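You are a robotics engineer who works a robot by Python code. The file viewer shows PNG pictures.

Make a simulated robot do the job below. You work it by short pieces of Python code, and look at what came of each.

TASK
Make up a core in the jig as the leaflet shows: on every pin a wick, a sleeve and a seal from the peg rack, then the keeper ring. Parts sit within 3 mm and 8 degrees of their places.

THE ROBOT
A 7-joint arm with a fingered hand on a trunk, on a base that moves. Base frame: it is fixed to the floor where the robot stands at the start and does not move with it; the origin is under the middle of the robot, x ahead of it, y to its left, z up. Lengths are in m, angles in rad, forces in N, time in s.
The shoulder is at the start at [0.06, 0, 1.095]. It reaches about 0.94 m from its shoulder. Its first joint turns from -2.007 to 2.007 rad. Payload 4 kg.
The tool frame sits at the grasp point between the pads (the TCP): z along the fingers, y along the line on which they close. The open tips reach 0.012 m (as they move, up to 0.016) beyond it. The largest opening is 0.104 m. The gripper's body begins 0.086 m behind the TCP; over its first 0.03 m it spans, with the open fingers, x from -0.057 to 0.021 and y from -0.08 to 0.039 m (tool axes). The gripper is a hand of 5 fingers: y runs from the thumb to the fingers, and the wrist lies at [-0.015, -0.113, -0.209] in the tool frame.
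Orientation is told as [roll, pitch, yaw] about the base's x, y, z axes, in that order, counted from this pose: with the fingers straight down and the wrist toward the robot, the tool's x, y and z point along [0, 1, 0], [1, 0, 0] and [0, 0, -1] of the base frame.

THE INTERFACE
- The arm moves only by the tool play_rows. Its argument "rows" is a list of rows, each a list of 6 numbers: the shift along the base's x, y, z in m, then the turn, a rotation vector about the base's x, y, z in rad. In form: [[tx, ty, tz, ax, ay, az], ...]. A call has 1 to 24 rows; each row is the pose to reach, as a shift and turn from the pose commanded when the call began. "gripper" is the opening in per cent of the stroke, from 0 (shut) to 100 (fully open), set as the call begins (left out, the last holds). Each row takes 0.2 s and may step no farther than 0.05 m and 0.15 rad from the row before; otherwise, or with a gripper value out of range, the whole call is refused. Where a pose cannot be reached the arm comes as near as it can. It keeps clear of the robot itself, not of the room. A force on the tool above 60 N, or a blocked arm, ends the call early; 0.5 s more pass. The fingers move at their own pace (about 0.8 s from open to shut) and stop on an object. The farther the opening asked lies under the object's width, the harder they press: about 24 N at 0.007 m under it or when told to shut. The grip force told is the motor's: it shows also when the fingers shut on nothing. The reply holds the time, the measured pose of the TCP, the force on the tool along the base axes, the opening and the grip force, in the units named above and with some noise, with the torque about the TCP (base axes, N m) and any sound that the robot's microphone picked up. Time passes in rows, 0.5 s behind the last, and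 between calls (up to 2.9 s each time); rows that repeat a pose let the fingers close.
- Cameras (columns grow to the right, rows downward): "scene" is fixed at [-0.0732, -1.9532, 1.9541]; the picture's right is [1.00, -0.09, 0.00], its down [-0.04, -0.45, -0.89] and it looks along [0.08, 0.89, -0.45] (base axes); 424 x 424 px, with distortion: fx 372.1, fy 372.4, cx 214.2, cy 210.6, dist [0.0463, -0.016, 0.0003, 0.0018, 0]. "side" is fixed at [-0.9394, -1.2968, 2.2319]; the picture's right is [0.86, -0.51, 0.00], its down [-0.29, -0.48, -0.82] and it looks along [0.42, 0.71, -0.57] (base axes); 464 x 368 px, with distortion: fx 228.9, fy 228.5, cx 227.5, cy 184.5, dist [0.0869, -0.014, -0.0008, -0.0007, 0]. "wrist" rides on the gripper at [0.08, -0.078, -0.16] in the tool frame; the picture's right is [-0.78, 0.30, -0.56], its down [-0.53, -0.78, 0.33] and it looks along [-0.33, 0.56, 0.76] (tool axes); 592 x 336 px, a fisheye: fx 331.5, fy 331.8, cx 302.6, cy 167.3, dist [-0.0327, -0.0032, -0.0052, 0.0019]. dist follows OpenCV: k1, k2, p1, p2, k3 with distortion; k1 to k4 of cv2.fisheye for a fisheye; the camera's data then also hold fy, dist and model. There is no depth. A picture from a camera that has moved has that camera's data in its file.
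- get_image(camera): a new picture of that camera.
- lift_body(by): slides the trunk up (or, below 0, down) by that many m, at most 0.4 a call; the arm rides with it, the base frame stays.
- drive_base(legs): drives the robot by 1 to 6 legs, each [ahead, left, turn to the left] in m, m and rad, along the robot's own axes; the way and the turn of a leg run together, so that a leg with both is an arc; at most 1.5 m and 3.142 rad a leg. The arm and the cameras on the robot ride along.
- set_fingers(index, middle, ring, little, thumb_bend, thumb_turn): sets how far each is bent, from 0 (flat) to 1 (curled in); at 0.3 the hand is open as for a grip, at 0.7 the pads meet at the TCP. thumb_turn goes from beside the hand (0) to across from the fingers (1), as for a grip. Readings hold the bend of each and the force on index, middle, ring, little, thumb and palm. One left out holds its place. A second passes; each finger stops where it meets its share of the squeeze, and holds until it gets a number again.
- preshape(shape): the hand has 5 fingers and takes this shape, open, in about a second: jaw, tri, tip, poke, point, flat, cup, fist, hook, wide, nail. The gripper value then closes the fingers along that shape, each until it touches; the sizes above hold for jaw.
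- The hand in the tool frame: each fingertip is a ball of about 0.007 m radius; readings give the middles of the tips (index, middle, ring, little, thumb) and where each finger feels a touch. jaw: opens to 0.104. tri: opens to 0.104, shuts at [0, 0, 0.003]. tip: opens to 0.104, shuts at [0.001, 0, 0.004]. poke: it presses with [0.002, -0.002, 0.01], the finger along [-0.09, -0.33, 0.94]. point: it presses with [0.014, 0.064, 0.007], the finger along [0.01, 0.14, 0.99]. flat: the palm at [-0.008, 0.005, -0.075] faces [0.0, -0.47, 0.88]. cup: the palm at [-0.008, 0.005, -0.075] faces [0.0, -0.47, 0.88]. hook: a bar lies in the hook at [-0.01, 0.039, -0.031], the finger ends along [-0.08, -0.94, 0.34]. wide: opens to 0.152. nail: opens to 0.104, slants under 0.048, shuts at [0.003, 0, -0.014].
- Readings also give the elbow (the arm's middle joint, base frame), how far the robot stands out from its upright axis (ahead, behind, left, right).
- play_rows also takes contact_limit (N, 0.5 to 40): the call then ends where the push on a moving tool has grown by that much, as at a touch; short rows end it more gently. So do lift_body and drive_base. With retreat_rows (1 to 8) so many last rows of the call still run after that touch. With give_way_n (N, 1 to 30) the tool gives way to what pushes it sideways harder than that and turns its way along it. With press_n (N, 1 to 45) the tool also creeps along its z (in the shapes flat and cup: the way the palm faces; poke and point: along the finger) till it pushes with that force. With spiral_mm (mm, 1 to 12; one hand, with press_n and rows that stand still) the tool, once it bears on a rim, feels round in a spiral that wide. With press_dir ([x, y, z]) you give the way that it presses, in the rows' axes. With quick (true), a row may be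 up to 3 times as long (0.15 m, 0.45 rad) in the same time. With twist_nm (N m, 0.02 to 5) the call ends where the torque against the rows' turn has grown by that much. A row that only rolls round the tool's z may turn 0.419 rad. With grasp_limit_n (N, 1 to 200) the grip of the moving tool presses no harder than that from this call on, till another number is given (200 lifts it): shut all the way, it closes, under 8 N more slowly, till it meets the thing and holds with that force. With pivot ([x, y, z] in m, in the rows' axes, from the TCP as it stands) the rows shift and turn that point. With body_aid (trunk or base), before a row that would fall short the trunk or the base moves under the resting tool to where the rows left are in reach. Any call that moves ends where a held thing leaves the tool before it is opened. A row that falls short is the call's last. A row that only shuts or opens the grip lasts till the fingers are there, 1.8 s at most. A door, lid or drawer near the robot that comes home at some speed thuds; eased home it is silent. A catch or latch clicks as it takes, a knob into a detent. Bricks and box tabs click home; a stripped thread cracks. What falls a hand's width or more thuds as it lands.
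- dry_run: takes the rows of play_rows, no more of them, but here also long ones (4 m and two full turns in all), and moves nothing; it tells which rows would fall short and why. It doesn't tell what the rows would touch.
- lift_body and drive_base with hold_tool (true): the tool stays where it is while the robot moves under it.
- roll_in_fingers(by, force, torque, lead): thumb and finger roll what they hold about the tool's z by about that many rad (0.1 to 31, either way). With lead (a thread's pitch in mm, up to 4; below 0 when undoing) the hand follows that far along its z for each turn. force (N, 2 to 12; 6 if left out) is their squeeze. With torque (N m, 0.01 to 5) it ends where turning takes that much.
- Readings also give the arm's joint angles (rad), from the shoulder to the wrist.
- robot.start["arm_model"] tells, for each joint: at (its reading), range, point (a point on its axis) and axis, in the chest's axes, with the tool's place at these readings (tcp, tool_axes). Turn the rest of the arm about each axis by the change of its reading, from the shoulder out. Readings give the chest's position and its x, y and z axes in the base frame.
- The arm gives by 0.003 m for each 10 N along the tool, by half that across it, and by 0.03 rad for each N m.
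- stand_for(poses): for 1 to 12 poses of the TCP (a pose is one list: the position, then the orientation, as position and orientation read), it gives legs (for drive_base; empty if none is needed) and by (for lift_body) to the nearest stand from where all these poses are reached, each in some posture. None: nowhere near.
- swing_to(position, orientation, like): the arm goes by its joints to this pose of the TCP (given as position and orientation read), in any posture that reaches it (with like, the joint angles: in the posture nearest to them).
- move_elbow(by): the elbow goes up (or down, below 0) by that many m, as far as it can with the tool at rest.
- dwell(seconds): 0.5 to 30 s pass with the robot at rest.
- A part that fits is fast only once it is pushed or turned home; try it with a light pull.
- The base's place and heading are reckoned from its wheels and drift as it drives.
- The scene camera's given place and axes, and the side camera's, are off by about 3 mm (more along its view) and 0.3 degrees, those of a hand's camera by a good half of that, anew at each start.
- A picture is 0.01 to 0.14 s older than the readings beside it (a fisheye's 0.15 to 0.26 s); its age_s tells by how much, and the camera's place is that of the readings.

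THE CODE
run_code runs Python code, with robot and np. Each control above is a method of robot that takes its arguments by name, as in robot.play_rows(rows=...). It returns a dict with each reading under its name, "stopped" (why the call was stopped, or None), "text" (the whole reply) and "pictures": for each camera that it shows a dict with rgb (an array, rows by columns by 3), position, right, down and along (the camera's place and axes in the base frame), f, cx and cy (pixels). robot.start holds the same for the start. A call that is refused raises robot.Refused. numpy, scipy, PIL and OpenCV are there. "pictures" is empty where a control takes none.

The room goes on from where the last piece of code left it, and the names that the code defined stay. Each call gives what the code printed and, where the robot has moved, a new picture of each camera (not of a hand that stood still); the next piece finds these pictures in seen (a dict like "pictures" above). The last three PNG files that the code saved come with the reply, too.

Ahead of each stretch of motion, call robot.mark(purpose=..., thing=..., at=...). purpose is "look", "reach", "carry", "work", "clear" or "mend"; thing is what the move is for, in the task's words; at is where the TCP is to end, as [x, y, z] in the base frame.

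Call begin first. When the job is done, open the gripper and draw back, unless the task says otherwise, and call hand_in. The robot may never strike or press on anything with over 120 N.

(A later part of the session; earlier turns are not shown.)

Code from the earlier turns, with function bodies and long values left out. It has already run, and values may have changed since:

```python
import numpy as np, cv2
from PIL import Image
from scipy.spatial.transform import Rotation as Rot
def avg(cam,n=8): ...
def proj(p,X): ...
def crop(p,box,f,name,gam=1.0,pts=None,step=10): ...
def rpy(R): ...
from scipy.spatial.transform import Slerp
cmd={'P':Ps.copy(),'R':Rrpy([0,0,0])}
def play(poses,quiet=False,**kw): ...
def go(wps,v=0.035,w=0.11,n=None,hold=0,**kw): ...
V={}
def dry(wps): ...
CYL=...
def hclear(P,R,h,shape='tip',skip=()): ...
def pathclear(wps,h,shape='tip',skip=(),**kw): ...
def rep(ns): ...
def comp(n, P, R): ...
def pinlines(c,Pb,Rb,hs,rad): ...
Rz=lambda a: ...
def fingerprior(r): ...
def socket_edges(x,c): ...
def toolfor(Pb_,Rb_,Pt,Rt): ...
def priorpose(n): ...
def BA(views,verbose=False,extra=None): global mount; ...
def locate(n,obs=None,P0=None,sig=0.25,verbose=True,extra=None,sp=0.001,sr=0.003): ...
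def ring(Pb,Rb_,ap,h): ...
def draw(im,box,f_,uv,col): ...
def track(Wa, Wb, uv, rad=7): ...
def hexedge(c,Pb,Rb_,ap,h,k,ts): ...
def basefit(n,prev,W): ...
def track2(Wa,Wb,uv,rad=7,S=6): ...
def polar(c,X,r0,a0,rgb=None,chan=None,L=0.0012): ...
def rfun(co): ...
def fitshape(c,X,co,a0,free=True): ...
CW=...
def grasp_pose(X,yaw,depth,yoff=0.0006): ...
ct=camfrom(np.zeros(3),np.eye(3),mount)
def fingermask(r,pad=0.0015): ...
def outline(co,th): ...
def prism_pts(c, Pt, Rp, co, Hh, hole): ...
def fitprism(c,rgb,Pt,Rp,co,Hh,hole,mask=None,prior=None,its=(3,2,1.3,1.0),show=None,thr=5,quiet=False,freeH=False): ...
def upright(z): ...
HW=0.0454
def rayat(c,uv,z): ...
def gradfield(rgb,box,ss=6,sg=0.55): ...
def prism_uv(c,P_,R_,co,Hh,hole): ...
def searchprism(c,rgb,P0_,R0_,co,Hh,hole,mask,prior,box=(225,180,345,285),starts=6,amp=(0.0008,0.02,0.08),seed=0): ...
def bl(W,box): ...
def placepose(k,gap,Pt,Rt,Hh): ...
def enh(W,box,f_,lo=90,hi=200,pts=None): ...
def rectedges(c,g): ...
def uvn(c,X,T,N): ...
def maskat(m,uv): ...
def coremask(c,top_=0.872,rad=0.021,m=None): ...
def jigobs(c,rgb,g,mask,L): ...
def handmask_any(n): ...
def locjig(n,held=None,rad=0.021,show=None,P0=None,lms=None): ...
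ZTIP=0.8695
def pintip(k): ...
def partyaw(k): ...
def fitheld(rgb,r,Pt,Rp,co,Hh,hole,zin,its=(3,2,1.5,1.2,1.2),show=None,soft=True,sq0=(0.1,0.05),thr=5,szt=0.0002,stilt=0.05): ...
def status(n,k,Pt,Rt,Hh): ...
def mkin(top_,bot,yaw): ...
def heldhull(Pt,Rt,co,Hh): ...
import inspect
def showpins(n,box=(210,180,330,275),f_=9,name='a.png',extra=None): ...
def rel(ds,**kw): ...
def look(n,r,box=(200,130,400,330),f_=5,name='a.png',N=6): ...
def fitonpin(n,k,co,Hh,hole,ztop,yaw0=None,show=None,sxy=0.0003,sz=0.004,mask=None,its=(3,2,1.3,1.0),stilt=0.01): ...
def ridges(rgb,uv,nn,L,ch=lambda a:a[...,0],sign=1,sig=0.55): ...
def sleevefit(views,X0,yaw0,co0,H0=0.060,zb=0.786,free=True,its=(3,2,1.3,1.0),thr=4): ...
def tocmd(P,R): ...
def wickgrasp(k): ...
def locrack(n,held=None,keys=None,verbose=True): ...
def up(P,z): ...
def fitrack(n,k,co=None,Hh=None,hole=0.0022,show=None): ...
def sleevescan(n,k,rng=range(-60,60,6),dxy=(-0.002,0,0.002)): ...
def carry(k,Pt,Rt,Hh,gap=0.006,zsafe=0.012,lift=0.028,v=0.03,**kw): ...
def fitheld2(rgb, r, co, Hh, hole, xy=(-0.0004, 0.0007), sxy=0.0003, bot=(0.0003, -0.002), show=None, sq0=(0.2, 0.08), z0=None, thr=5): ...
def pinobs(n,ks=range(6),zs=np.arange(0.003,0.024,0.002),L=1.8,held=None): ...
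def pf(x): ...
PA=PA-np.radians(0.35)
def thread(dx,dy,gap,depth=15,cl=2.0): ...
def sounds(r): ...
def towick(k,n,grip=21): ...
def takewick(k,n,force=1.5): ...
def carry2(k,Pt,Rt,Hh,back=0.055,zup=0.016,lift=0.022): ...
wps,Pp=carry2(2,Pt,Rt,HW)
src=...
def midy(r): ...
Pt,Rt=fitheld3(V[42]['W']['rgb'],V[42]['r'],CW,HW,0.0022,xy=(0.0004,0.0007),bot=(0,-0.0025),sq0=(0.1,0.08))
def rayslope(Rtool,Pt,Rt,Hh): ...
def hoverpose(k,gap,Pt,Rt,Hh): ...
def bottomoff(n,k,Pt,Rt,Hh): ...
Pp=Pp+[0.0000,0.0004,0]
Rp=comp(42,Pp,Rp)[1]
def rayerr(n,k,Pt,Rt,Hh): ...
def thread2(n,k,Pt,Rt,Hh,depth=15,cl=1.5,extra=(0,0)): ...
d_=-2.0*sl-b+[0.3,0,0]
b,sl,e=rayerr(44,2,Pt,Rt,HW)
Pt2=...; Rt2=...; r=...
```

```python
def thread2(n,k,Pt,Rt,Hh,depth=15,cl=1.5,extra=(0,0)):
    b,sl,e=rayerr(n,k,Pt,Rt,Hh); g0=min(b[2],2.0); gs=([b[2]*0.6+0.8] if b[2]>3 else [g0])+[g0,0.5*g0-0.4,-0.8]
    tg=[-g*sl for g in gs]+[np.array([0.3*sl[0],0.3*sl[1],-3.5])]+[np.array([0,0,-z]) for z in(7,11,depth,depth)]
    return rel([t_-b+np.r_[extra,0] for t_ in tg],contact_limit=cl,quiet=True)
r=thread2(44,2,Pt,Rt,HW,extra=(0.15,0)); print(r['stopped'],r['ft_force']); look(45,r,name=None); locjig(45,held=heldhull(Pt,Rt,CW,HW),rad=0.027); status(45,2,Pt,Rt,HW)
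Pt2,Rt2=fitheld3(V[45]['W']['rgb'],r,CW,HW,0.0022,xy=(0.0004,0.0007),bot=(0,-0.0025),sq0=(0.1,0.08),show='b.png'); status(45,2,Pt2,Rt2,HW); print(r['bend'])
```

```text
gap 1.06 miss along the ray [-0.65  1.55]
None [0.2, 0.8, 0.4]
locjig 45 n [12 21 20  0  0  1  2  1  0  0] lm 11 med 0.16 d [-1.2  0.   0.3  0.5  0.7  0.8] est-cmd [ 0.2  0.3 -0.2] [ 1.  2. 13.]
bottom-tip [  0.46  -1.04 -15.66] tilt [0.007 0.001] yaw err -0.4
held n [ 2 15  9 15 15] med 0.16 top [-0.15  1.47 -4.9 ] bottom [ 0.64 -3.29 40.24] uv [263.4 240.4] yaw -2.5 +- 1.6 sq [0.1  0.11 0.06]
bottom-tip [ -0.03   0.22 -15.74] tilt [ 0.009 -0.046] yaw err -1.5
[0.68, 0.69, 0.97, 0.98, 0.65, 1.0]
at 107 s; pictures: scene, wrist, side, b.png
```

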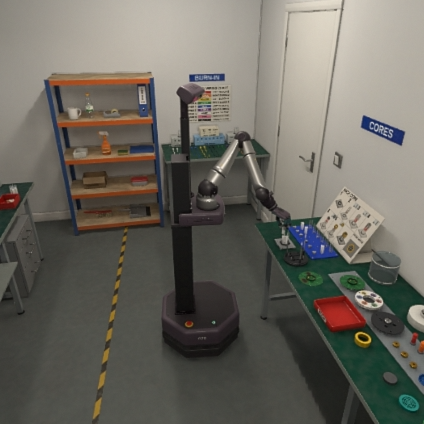

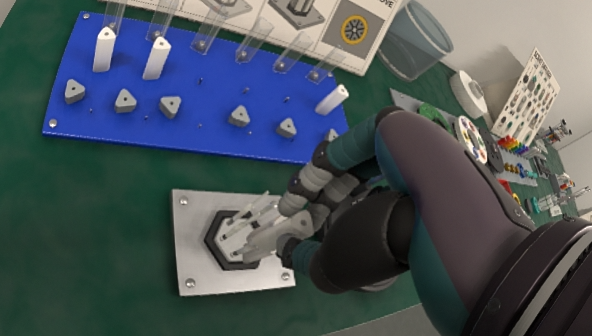

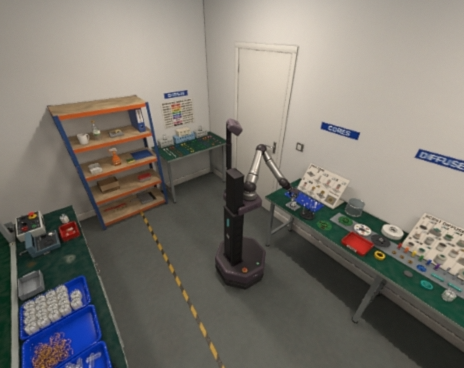

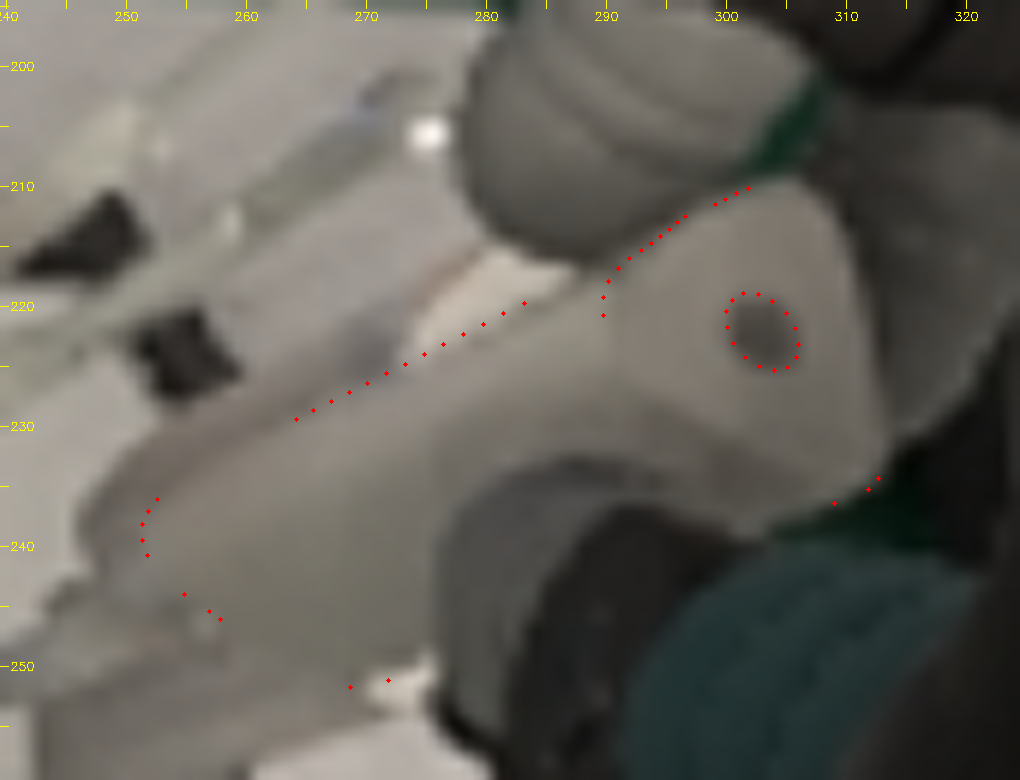

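```python
robot.mark(purpose='clear',thing='wick',at=[float(x) for x in cmd['P']])
r=robot.set_fingers(thumb_bend=0.60); print(r['fingertips'],r['bend'],r['finger forces'],sounds(r))
look(46,r,box=(200,180,340,300),f_=8); locjig(46,rad=0.027)
_=fitonpin(46,2,CW,HW,0.0022,0.8425,show=((210,205,300,285),11,'b.png'))
```

```text
[[0.0084, 0.011, 0.004], [-0.0091, 0.0087, 0.0036], [-0.0253, -0.0077, -0.0584], [-0.0365, -0.0079, -0.0643], [0.0008, -0.0152, 0.0039]] [0.67, 0.69, 0.97, 0.98, 0.64, 1.0] [0.3, 0.3, 0.0, 0.0, 0.0, 0.0] []
locjig 46 n [12 21 19  0  0  1  2  1  0  0] lm 11 med 0.12 d [-1.6 -0.2 -0.4  1.2  1.6  0.4] est-cmd [ 0.3  0.1 -0.5] [ 1.  3. 13.]
n [ 5 13 15 27  1] med px 0.18 bias [0.13 0.03] H 45.4 sd [ 0.19  0.3   0.84  8.34  4.81 29.43]
pin 2 top z 0.8409 dxy [-1.8  -0.04] yaw err -0.2 tilt [-0.08   0.062]
at 108 s; pictures: scene, wrist, side, a.png, b.png
```

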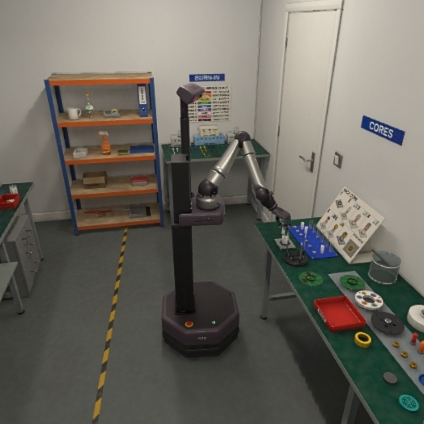

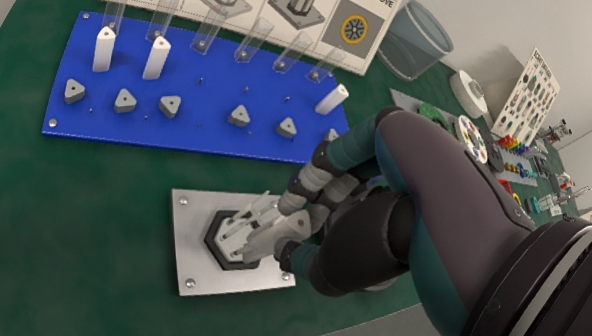

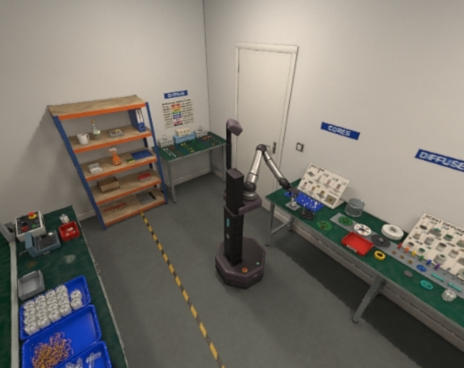

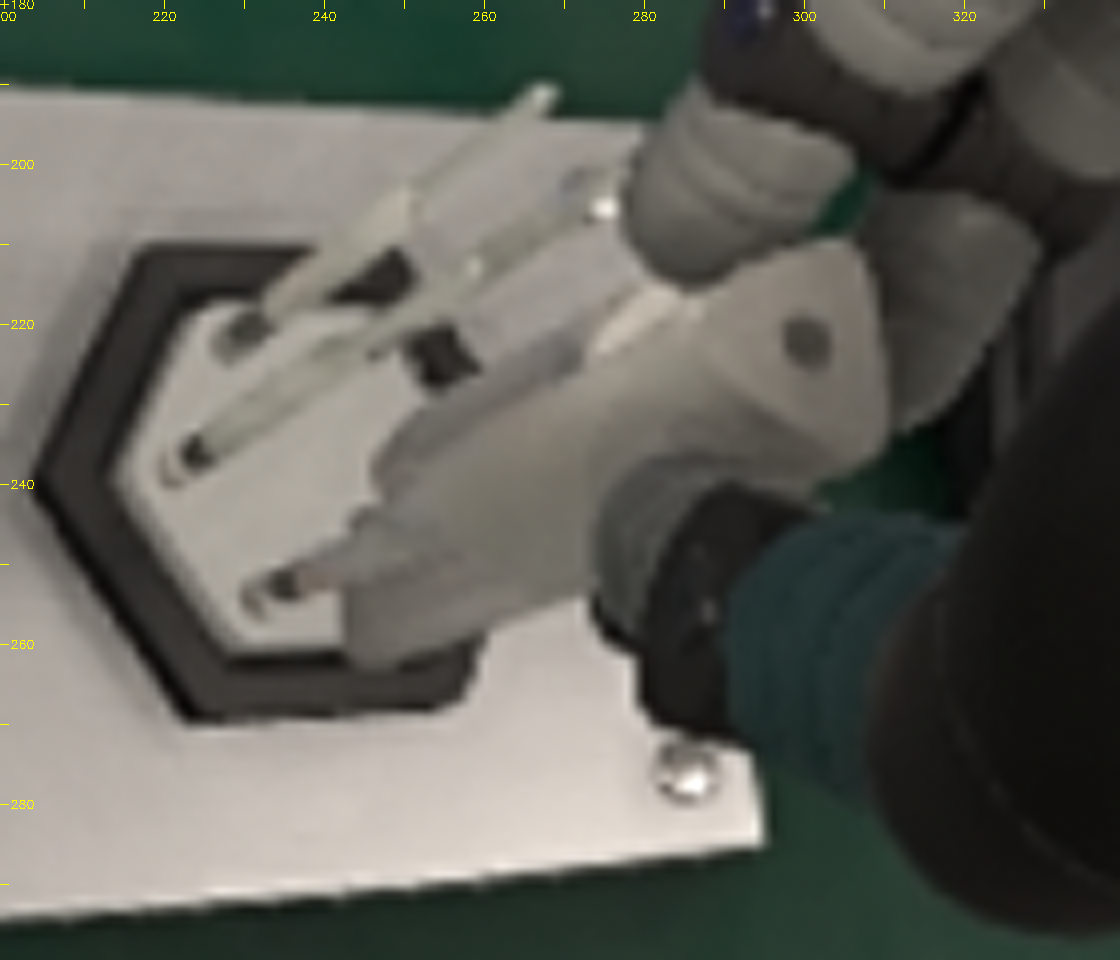

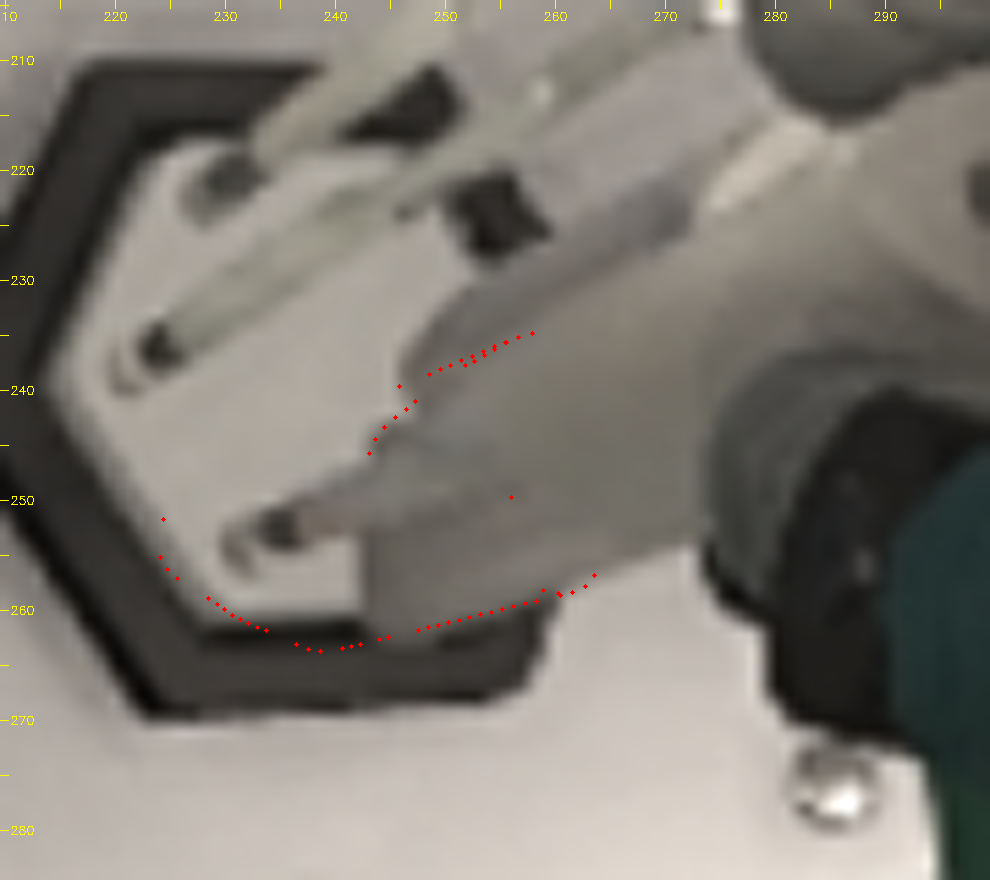

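```python
Pt2,Rt2=fitheld3(V[46]['W']['rgb'],r,CW,HW,0.0022,xy=(0.0004,0.0005),sxy=0.0006,bot=(0.001,-0.003),sq0=(0.0,0.0),show='b.png'); status(46,2,Pt2,Rt2,HW); print(r['touch'])
```

```text
held n [ 5  8  7 25 15] med 0.16 top [ 0.22  1.63 -2.6 ] bottom [ 1.75 -6.89 41.97] uv [259.1 244.6] yaw -10.2 +- 1.2 sq [-0.05  0.03  0.05]
bottom-tip [ -2.77   2.41 -18.07] tilt [ 0.081 -0.094] yaw err -9.1
Traceback (most recent call last):
  File "code104", line 1, in <module>
    Pt2,Rt2=fitheld3(V[46]['W']['rgb'],r,CW,HW,0.0022,xy=(0.0004,0.0005),sxy=0.0006,bot=(0.001,-0.003),sq0=(0.0,0.0),show='b.png'); status(46,2,Pt2,Rt2,HW); print(r['touch'])
                                                                                                                                                                   ~^^^^^^^^^
KeyError: 'touch'
at 108 s; pictures: b.png
```

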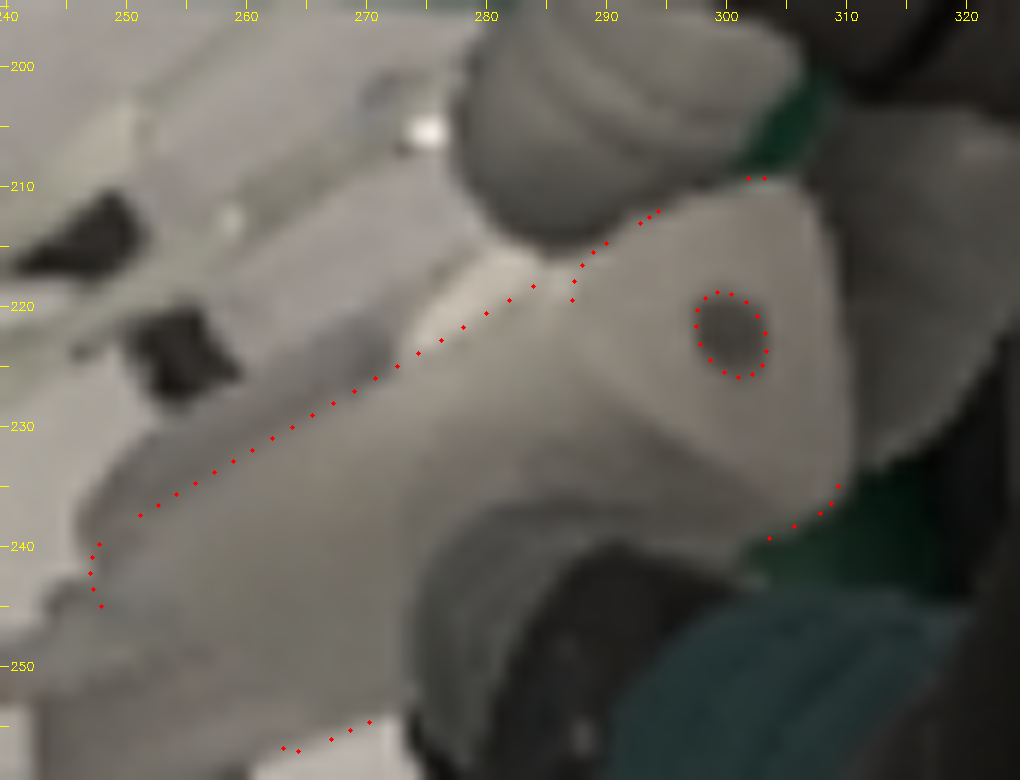

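```python
def spin(k,deg,P=None,R=None):
    P=cmd['P'] if P is None else P; R=cmd['R'] if R is None else R; Q=Rz(np.radians(deg)); c_=pintip(k); return c_+Q@(P-c_),Q@R
robot.mark(purpose='work',thing='wick',at=[float(x) for x in cmd['P']])
r=play([spin(2,4),spin(2,8),spin(2,8)],quiet=True)
robot.mark(purpose='clear',thing='wick',at=[float(x) for x in cmd['P']])
r=rel([(0,0,0)]*2,gripper=17,quiet=True); print(r['fingertips'],sounds(r))
look(47,r,box=(200,180,340,300),f_=8); locjig(47,rad=0.027)
_=fitonpin(47,2,CW,HW,0.0022,0.8425,show=((210,205,300,285),11,'b.png'))
```

```text
[[0.0083, 0.0159, 0.0042], [-0.0088, 0.0146, 0.0039], [-0.0245, -0.0068, -0.056], [-0.036, -0.0081, -0.0624], [0.0001, -0.0168, 0.0034]] []
locjig 47 n [11 21 21  0  0  1  1  1  0  0] lm 10 med 0.15 d [-1.8  0.1 -0.5 -0.1  0.9  0.6] est-cmd [-1.1  0.4 -0.4] [ 5. -2. 14.]
n [14  6 18 16  0] med px 0.19 bias [0.03 0.  ] H 45.4 sd [ 0.33  0.38  1.01  6.97  5.83 23.81]
pin 2 top z 0.8471 dxy [0.33 0.28] yaw err 1.8 tilt [0.017 0.006]
at 110 s; pictures: scene, wrist, side, a.png, b.png
```

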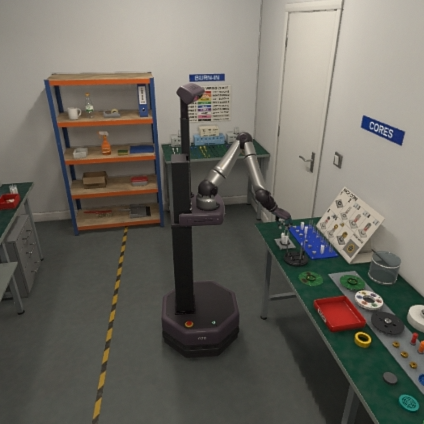

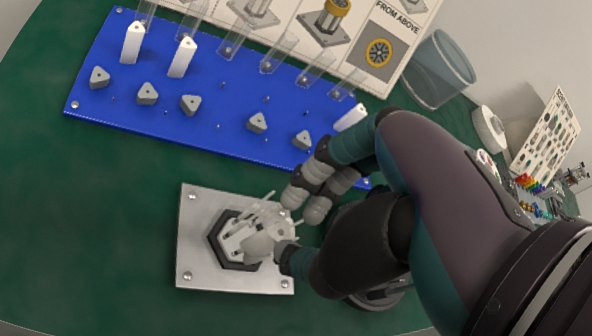

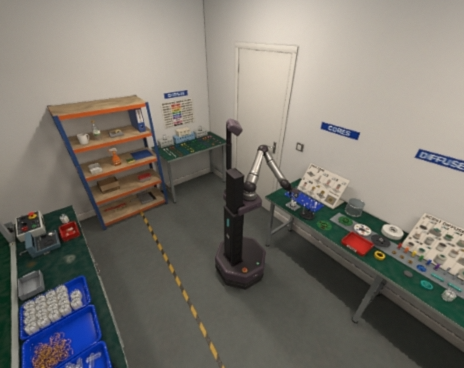

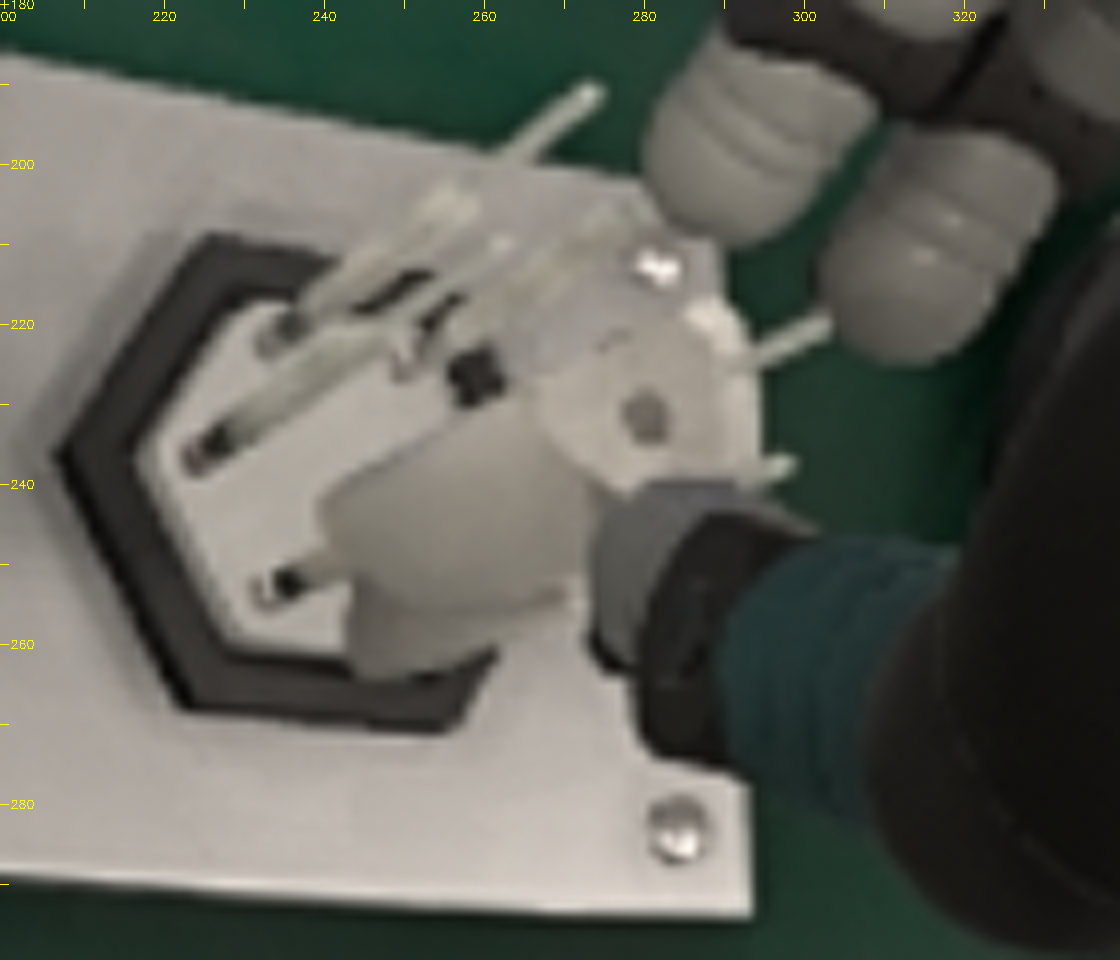

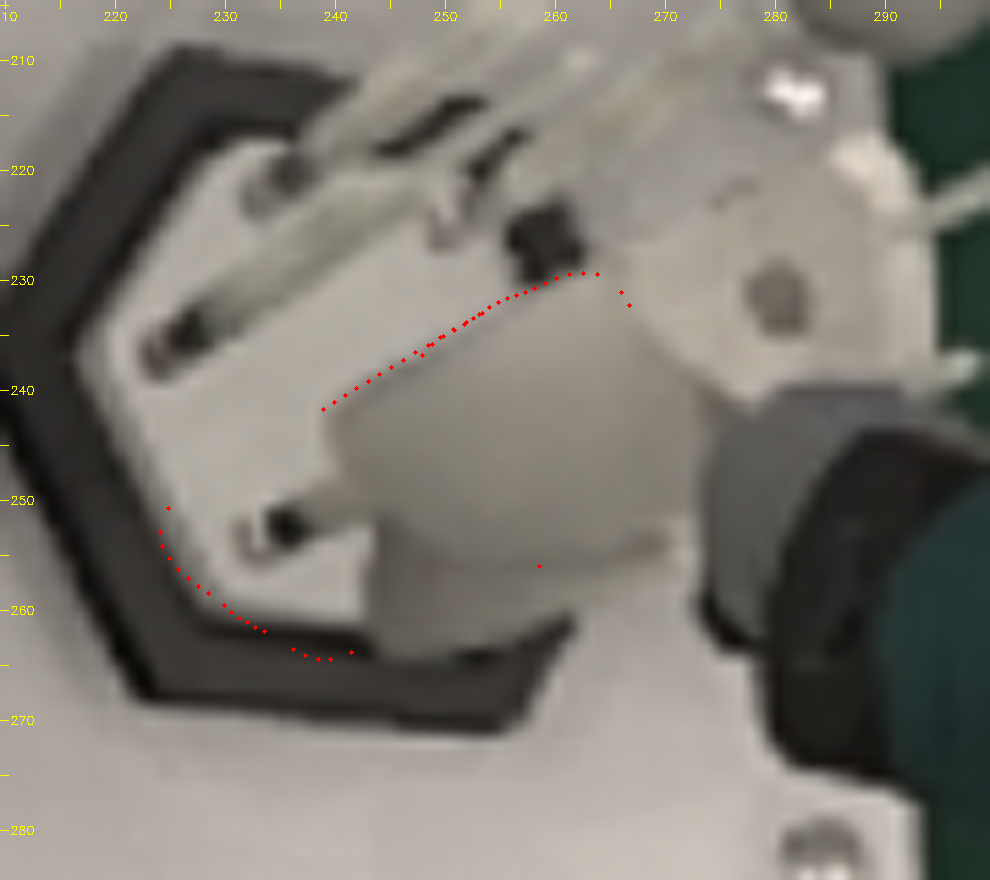

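```python
def holez(n,k,uv):
    zs=np.arange(0.835,0.9,0.0002); U=proj(V[n]['c'],np.c_[np.tile(pintip(k)[:2],(len(zs),1)),zs]); d=np.linalg.norm(U-uv,axis=1); return zs[d.argmin()],d.min()
z_,d_=holez(47,2,(280.3,231.6)); print(z_,d_)
best=None
for y0 in(-20,-10,0,10):
    P_,R_=fitonpin(47,2,CW,HW,0.0022,z_,yaw0=partyaw(2)+y0,show=((225,205,305,275),13,'b.png') if y0==-10 else None,stilt=0.03)
Image.fromarray(enh(V[47]['W'],(225,205,305,275),13,110,215)).save('a.png')
print(V[47]['P']+V[47]['R']@np.array(r['fingertips'][4]),pintip(2))
```

```text
0.8753999999999955 0.744874932528151
n [22 14 16 25 15] med px 0.12 bias [ 0.11 -0.03] H 45.4 sd [ 0.25  0.31  0.59  4.25  3.31 26.26]
pin 2 top z 0.8757 dxy [-0.67 -0.13] yaw err 0.3 tilt [-0.039  0.016]
n [19 15 15 25 15] med px 0.11 bias [ 0.1  -0.04] H 45.4 sd [ 0.25  0.32  0.6   4.34  3.35 26.26]
pin 2 top z 0.8757 dxy [-0.68 -0.15] yaw err 0.6 tilt [-0.039  0.015]
n [16 14 15 25 15] med px 0.1 bias [ 0.1  -0.05] H 45.4 sd [ 0.25  0.32  0.6   4.28  3.4  26.73]
pin 2 top z 0.8757 dxy [-0.71 -0.15] yaw err 0.6 tilt [-0.04   0.015]
n [19 15 15 25 15] med px 0.11 bias [ 0.11 -0.05] H 45.4 sd [ 0.25  0.32  0.6   4.21  3.49 25.71]
pin 2 top z 0.8757 dxy [-0.68 -0.14] yaw err 0.6 tilt [-0.039  0.016]
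[ 0.4673 -0.1239  0.8891] [ 0.4847 -0.1269  0.8695]
at 110 s; pictures: b.png, a.png
```

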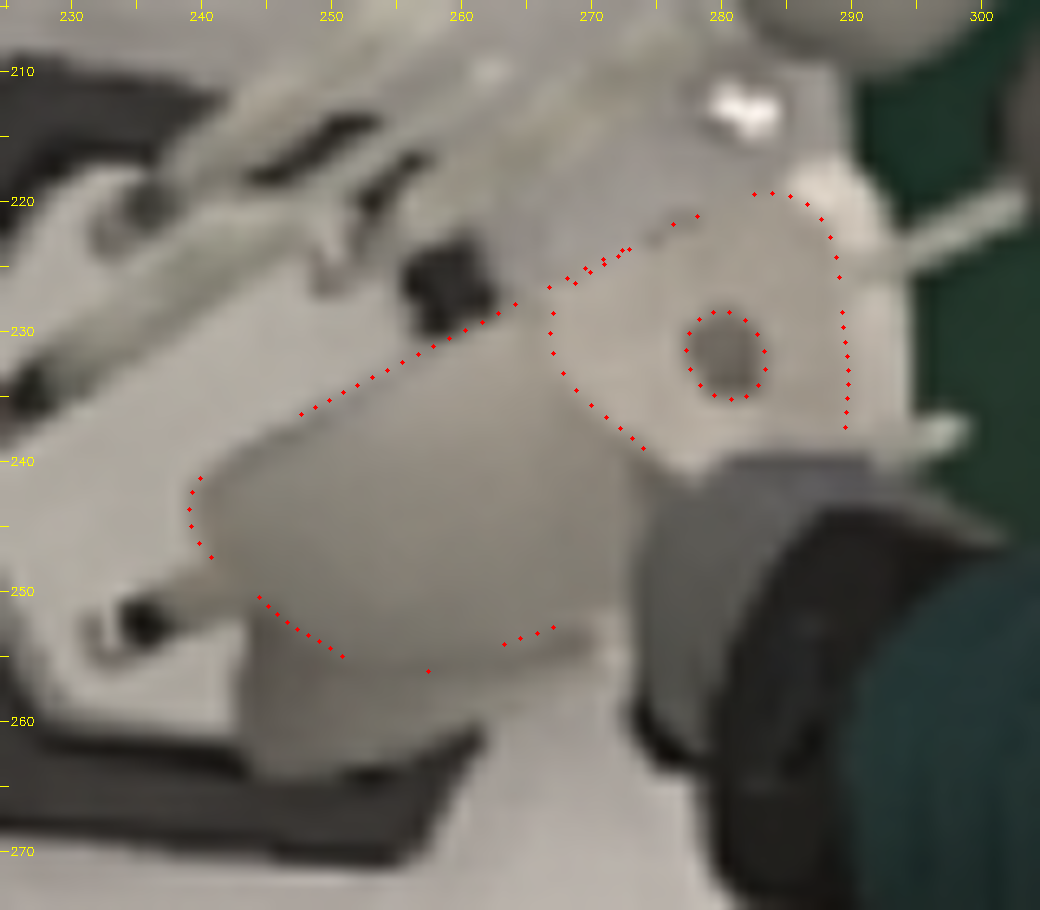

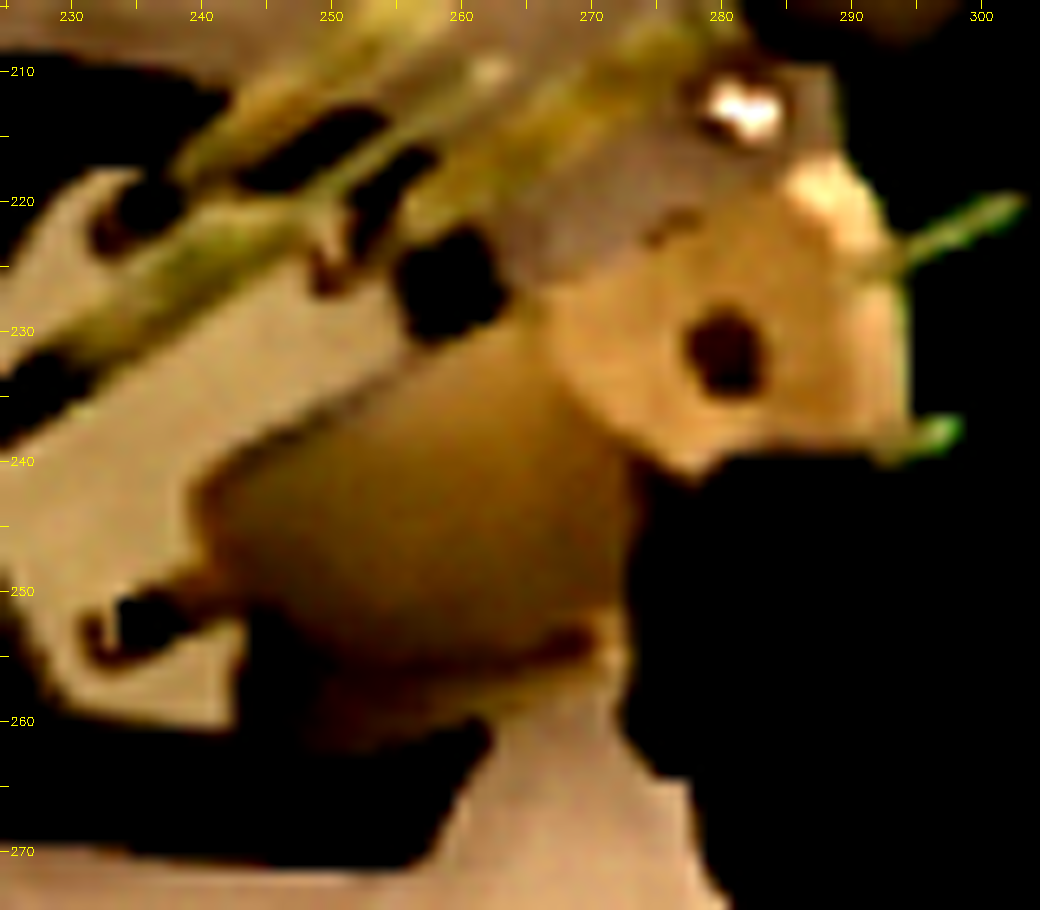

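```python
W=avg('wrist',4); crop(W['rgb'],(200,180,340,300),6,'a.png')
def corecyl(tops={},sleeves={},seals={}):
    for k_ in [k_ for k_ in CYL if k_.startswith(('core','pin','W','G'))]: CYL.pop(k_)
    for k_ in range(6):
        CYL['pin%d'%k_]=(pintip(k_)[:2],0.0011,ZTIP); CYL['pint%d'%k_]=(pintip(k_)[:2],0.0022,0.8425)
    for D,nm,ri,rho,rc in((tops,'W',0.0069,0.0055,0.0041),(sleeves,'G',0.008,0.0075,0.0042)):
        for k_,(z,ye) in D.items():
            CYL['%s%d'%(nm,k_)]=(pintip(k_)[:2],ri,z)
            for j in range(3):
                a_=np.radians(partyaw(k_)+ye+120*j); CYL['%s%d%s'%(nm,k_,'abc'[j])]=(pintip(k_)[:2]+rho*np.array([np.cos(a_),np.sin(a_)]),rc,z)
WK={3:(0.8422,-15),4:(0.842,8.6),2:(0.842,0.6)}; corecyl(WK)
def outdir(k,off=0): a_=PA+k*np.pi/3+np.radians(off); return np.array([np.cos(a_),np.sin(a_),0])
hh=0.031; Rth=V[47]['R']; print(np.degrees(rpy(Rth)))
for off in(0,20,40):
  for rad in(0.0095,0.0105):
    Xb=pintip(2)+rad*outdir(2,off); Xb[2]=0.842+0.0065; Pq=Xb-Rth@np.array([0,-hh,0.0035]); print(off,rad,hclear(Pq,Rth,hh,'tri')[:5])
print([(n,V[n]['r']['opening'],np.round(np.array(V[n]['r']['fingertips'])*1e3,1).tolist()) for n in V if V[n]['r'] is not None and V[n]['r'].get('opening',0)>0.03])
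```

```text
[  1.5925  -4.6818 -14.5944]
0 0.0095 [(-0.5, 'W2', 't1'), (0.1, 'W2b', 't1'), (0.2, 'W2c', 't1'), (0.4, 'pin2', 't1'), (1.8, 'pint2', 't1')]
0 0.0105 [(-0.1, 'W2', 't1'), (0.6, 'W2b', 't1'), (0.6, 'W2c', 't1'), (1.4, 'pin2', 't1'), (2.6, 'pint2', 't1')]
20 0.0095 [(-0.6, 'W2c', 't1'), (-0.5, 'W2', 't1'), (0.4, 'pin2', 't1'), (1.2, 'W2b', 't1'), (1.8, 'pint2', 't1')]
20 0.0105 [(-0.3, 'W2c', 't1'), (-0.1, 'W2', 't1'), (1.4, 'pin2', 't1'), (1.8, 'W2b', 't1'), (2.6, 'pint2', 't1')]
40 0.0095 [(-1.0, 'W2c', 't1'), (-0.5, 'W2', 't1'), (0.4, 'pin2', 't1'), (1.8, 'pint2', 't1'), (2.4, 'W2b', 't1')]
40 0.0105 [(-0.8, 'W2c', 't1'), (-0.1, 'W2', 't1'), (1.4, 'pin2', 't1'), (2.6, 'pint2', 't1'), (3.1, 'W2b', 't1')]
[(2, 0.0616, [[9.0, 38.1, 4.4], [-8.4, 37.7, 3.9], [-24.5, -7.0, -54.2], [-36.7, -7.7, -62.5], [-0.4, -38.9, 2.5]]), (3, 0.0616, [[9.0, 38.1, 4.4], [-8.4, 37.7, 3.9], [-24.5, -7.0, -54.2], [-36.7, -7.7, -62.5], [-0.4, -38.9, 2.5]]), (4, 0.0616, [[9.0, 38.1, 4.4], [-8.4, 37.7, 3.9], [-24.5, -7.0, -54.2], [-36.7, -7.7, -62.5], [-0.4, -38.9, 2.5]]), (5, 0.0616, [[9.0, 38.1, 4.4], [-8.4, 37.7, 3.9], [-24.5, -7.0, -54.2], [-36.7, -7.7, -62.5], [-0.4, -38.9, 2.5]]), (8, 0.0374, [[-0.4, 25.6, 3.9], [-8.5, -3.0, -46.8], [-25.7, -6.4, -54.9], [-35.8, -8.2, -61.8], [-0.1, -26.9, 3.1]]), (9, 0.0374, [[-0.4, 25.6, 3.9], [-8.5, -3.0, -46.8], [-25.7, -6.4, -54.9], [-35.8, -8.2, -61.8], [-0.1, -26.9, 3.1]]), (19, 0.0475, [[0.0, 31.9, 3.8], [-9.1, -4.1, -47.5], [-24.8, -6.4, -56.5], [-35.8, -8.4, -61.3], [0.0, -31.0, 3.1]])]
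at 110 s; pictures: a.png
```

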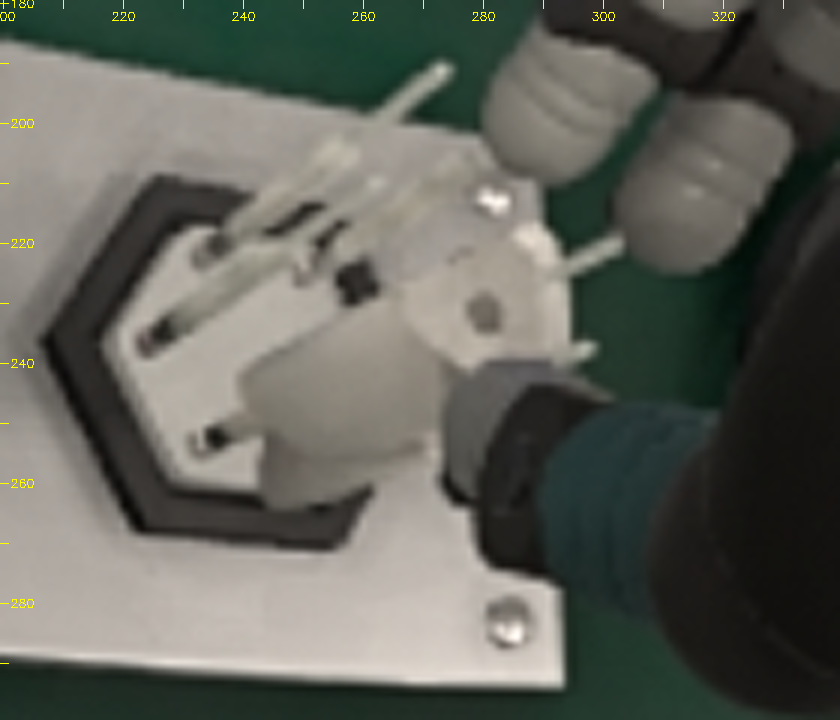

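```python
Xb=pintip(2)+0.0092*outdir(2,8); Xb[2]=0.887; Pq=Xb-Rth@np.array([0,-0.031,0.0032]); Pq,Rq=comp(47,Pq,Rth); Pq+=[0,-0.0002,0]
robot.mark(purpose='mend',thing='wick',at=[float(x) for x in up(Pq,-0.038)])
r=go([(Pq+[-0.006,0.002,0.002],Rq),(Pq,Rq)],n=4,hold=2,gripper=46,quiet=True); print(r['fingertips'],r['opening'])
look(48,r,box=(180,170,340,310),f_=7); locjig(48,rad=0.027)
def ball(n,i): return V[n]['P']+V[n]['R']@np.array(V[n]['r']['fingertips'][i])
def radtan(X,k): d=X-pintip(k); return np.round([d@outdir(k)*1e3,d@outdir(k,90)*1e3,X[2]*1e3],1)
print(radtan(ball(48,4),2))
```

```text
[[0.0086, 0.0314, 0.004], [-0.0092, 0.0296, 0.0042], [-0.025, -0.0073, -0.0549], [-0.036, -0.0081, -0.0624], [0.0004, -0.0319, 0.0029]] 0.0473
locjig 48 n [12 21 21  0  0  1  2  1  0  0] lm 9 med 0.17 d [-1.4  0.   0.3  0.2 -0.1  0.2] est-cmd [-1.4  1.1 -0.5] [ 5. -2. 14.]
[ 10.7   0.7 887.1]
at 111 s; pictures: scene, wrist, side, a.png
```

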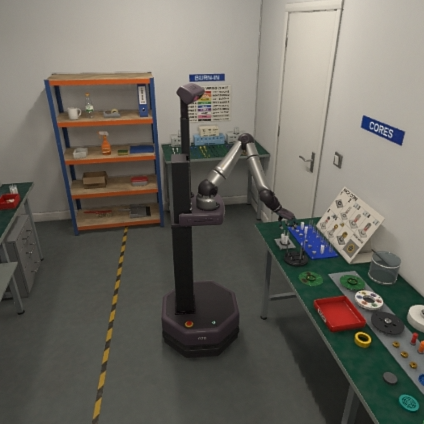

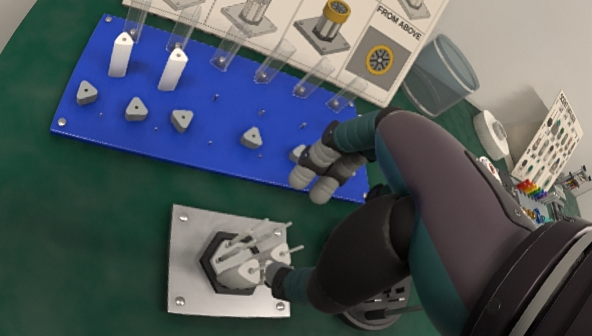

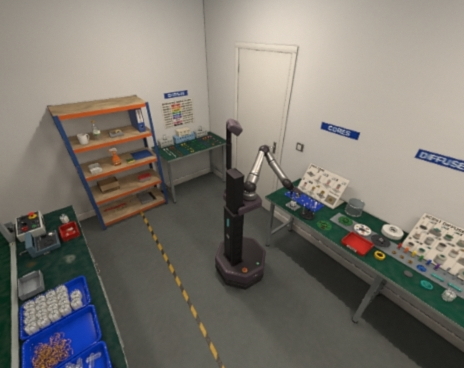

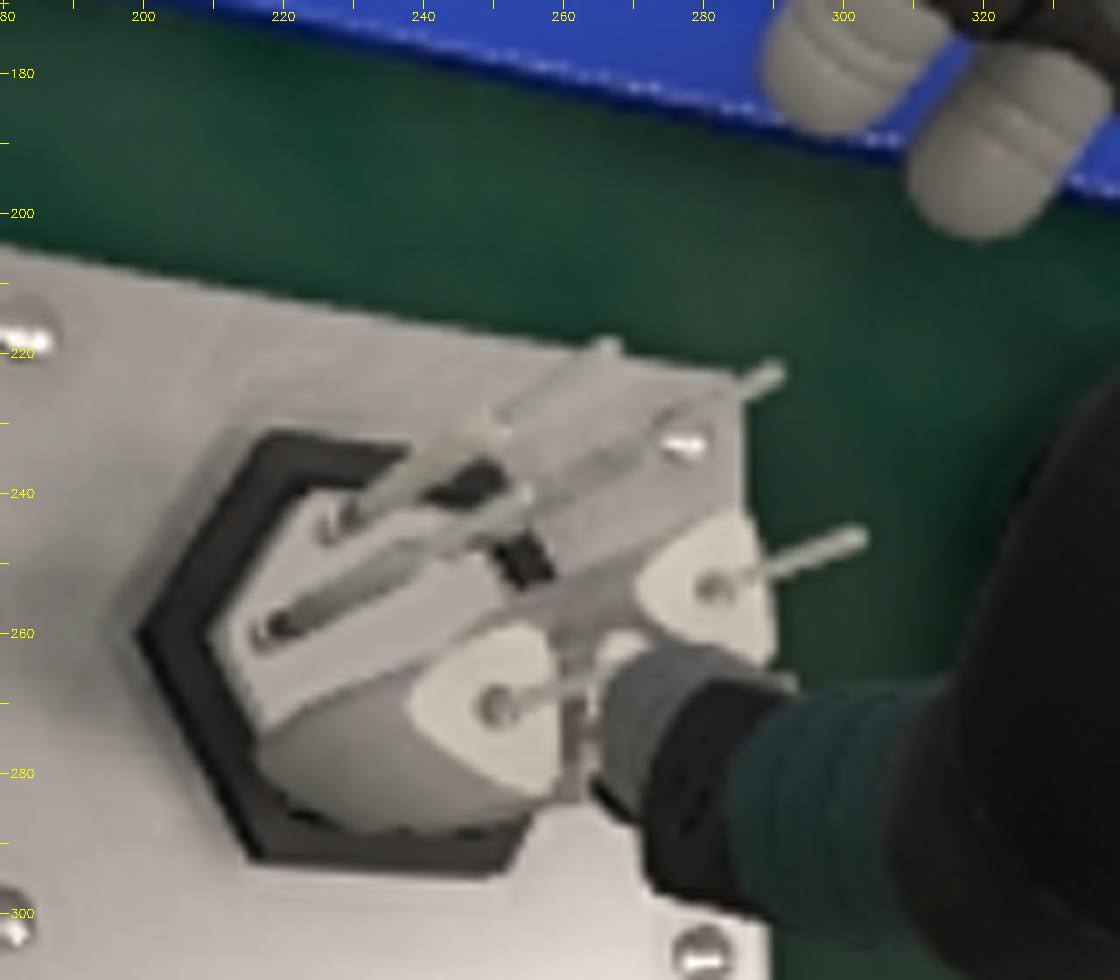

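```python
print(sounds(r))
_=fitonpin(48,2,CW,HW,0.0022,0.8425,show=((205,230,305,300),11,'b.png'))
_=fitonpin(48,4,CW,HW,0.0022,0.8425,yaw0=partyaw(4)+8)
print(holez(48,2,(250.5,270.3)),holez(48,4,(281.3,253.4)))
```

```text
[]
n [14 36 21 31 15] med px 0.13 bias [-0.02  0.08] H 45.4 sd [ 0.15  0.26  0.62  3.11  1.88 10.55]
pin 2 top z 0.8435 dxy [0.08 0.13] yaw err 3.6 tilt [-0.015  0.005]
n [18 21 14 19 14] med px 0.18 bias [-0.21 -0.09] H 45.4 sd [ 0.18  0.28  0.55  6.07  3.77 15.79]
pin 4 top z 0.8414 dxy [-0.   -0.16] yaw err 8.3 tilt [-0.041  0.023]
(np.float64(0.8431999999999991), np.float64(0.5674828842493391)) (np.float64(0.8411999999999993), np.float64(0.5004590406140458))
at 111 s; pictures: b.png
```

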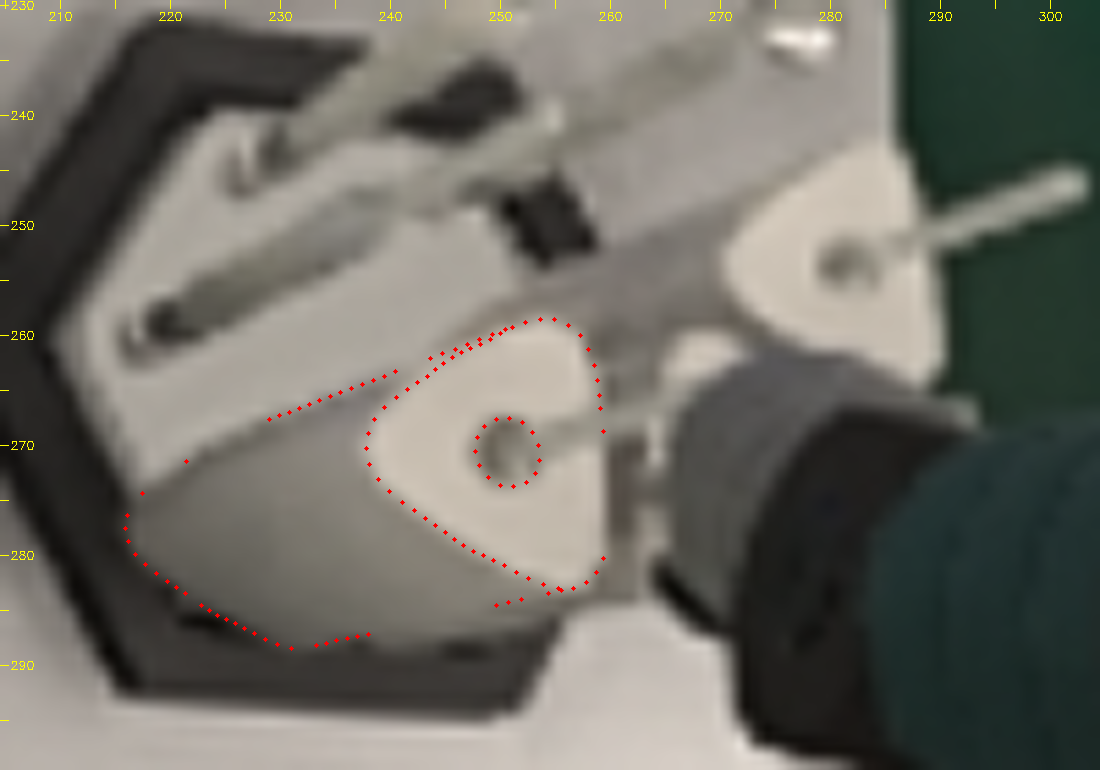

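```python
robot.mark(purpose='work',thing='wick',at=[float(x) for x in up(cmd['P'],-0.038)])
dd=-outdir(2)*1.3
r=rel([dd*0.6+[0,0,-4],dd+[0,0,-12],dd+[0,0,-22],dd+[0,0,-29],dd+[0,0,-33],dd+[0,0,-35.5],dd+[0,0,-38],dd+[0,0,-40],dd+[0,0,-42],dd+[0,0,-42]],contact_limit=6); print(sounds(r),r['fingertips'])
look(49,r,box=(180,170,340,310),f_=7); locjig(49,rad=0.027); print(radtan(ball(49,4),2))
_=fitonpin(49,2,CW,HW,0.0022,0.8425,show=((215,215,315,285),11,'b.png'))
```

```text
{'stopped': None, 'time_s': 114.3, 'position': [0.5089, -0.133, 0.8529], 'orientation': [0.026, -0.08, -0.257], 'ft_force': [-0.6, 1.0, 3.1], 'torque': [0.07, 0.07, -0.04], 'opening': 0.0476, 'finger_force': 0.0, 'finger forces': [0.0, 0.0, 0.0, 0.0, 2.3, 0.0]}
   touch [None, None, None, None, [0.0008, -0.0302, 0.0093]]
   joints allow a turn about the tool's z of [3.665, -5.934]
[] [[0.0086, 0.0314, 0.004], [-0.0092, 0.0296, 0.0042], [-0.025, -0.0073, -0.0549], [-0.036, -0.0081, -0.0624], [0.0004, -0.0319, 0.0029]]
locjig 49 n [12 21 21  0  0  1  2  1  0  0] lm 8 med 0.18 d [-1.5  0.6 -0.8  1.   1.3  1.1] est-cmd [-0.4  0.7  0.9] [ 6.  1. 13.]
[  8.2   0.6 846.7]
n [11 11 26 27  0] med px 0.14 bias [0.12 0.  ] H 45.4 sd [ 0.31  0.51  0.96  5.78  3.83 15.02]
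pin 2 top z 0.8394 dxy [0.33 0.41] yaw err 5.4 tilt [-0.03   0.038]
at 114 s; pictures: scene, wrist, side, a.png, b.png
```

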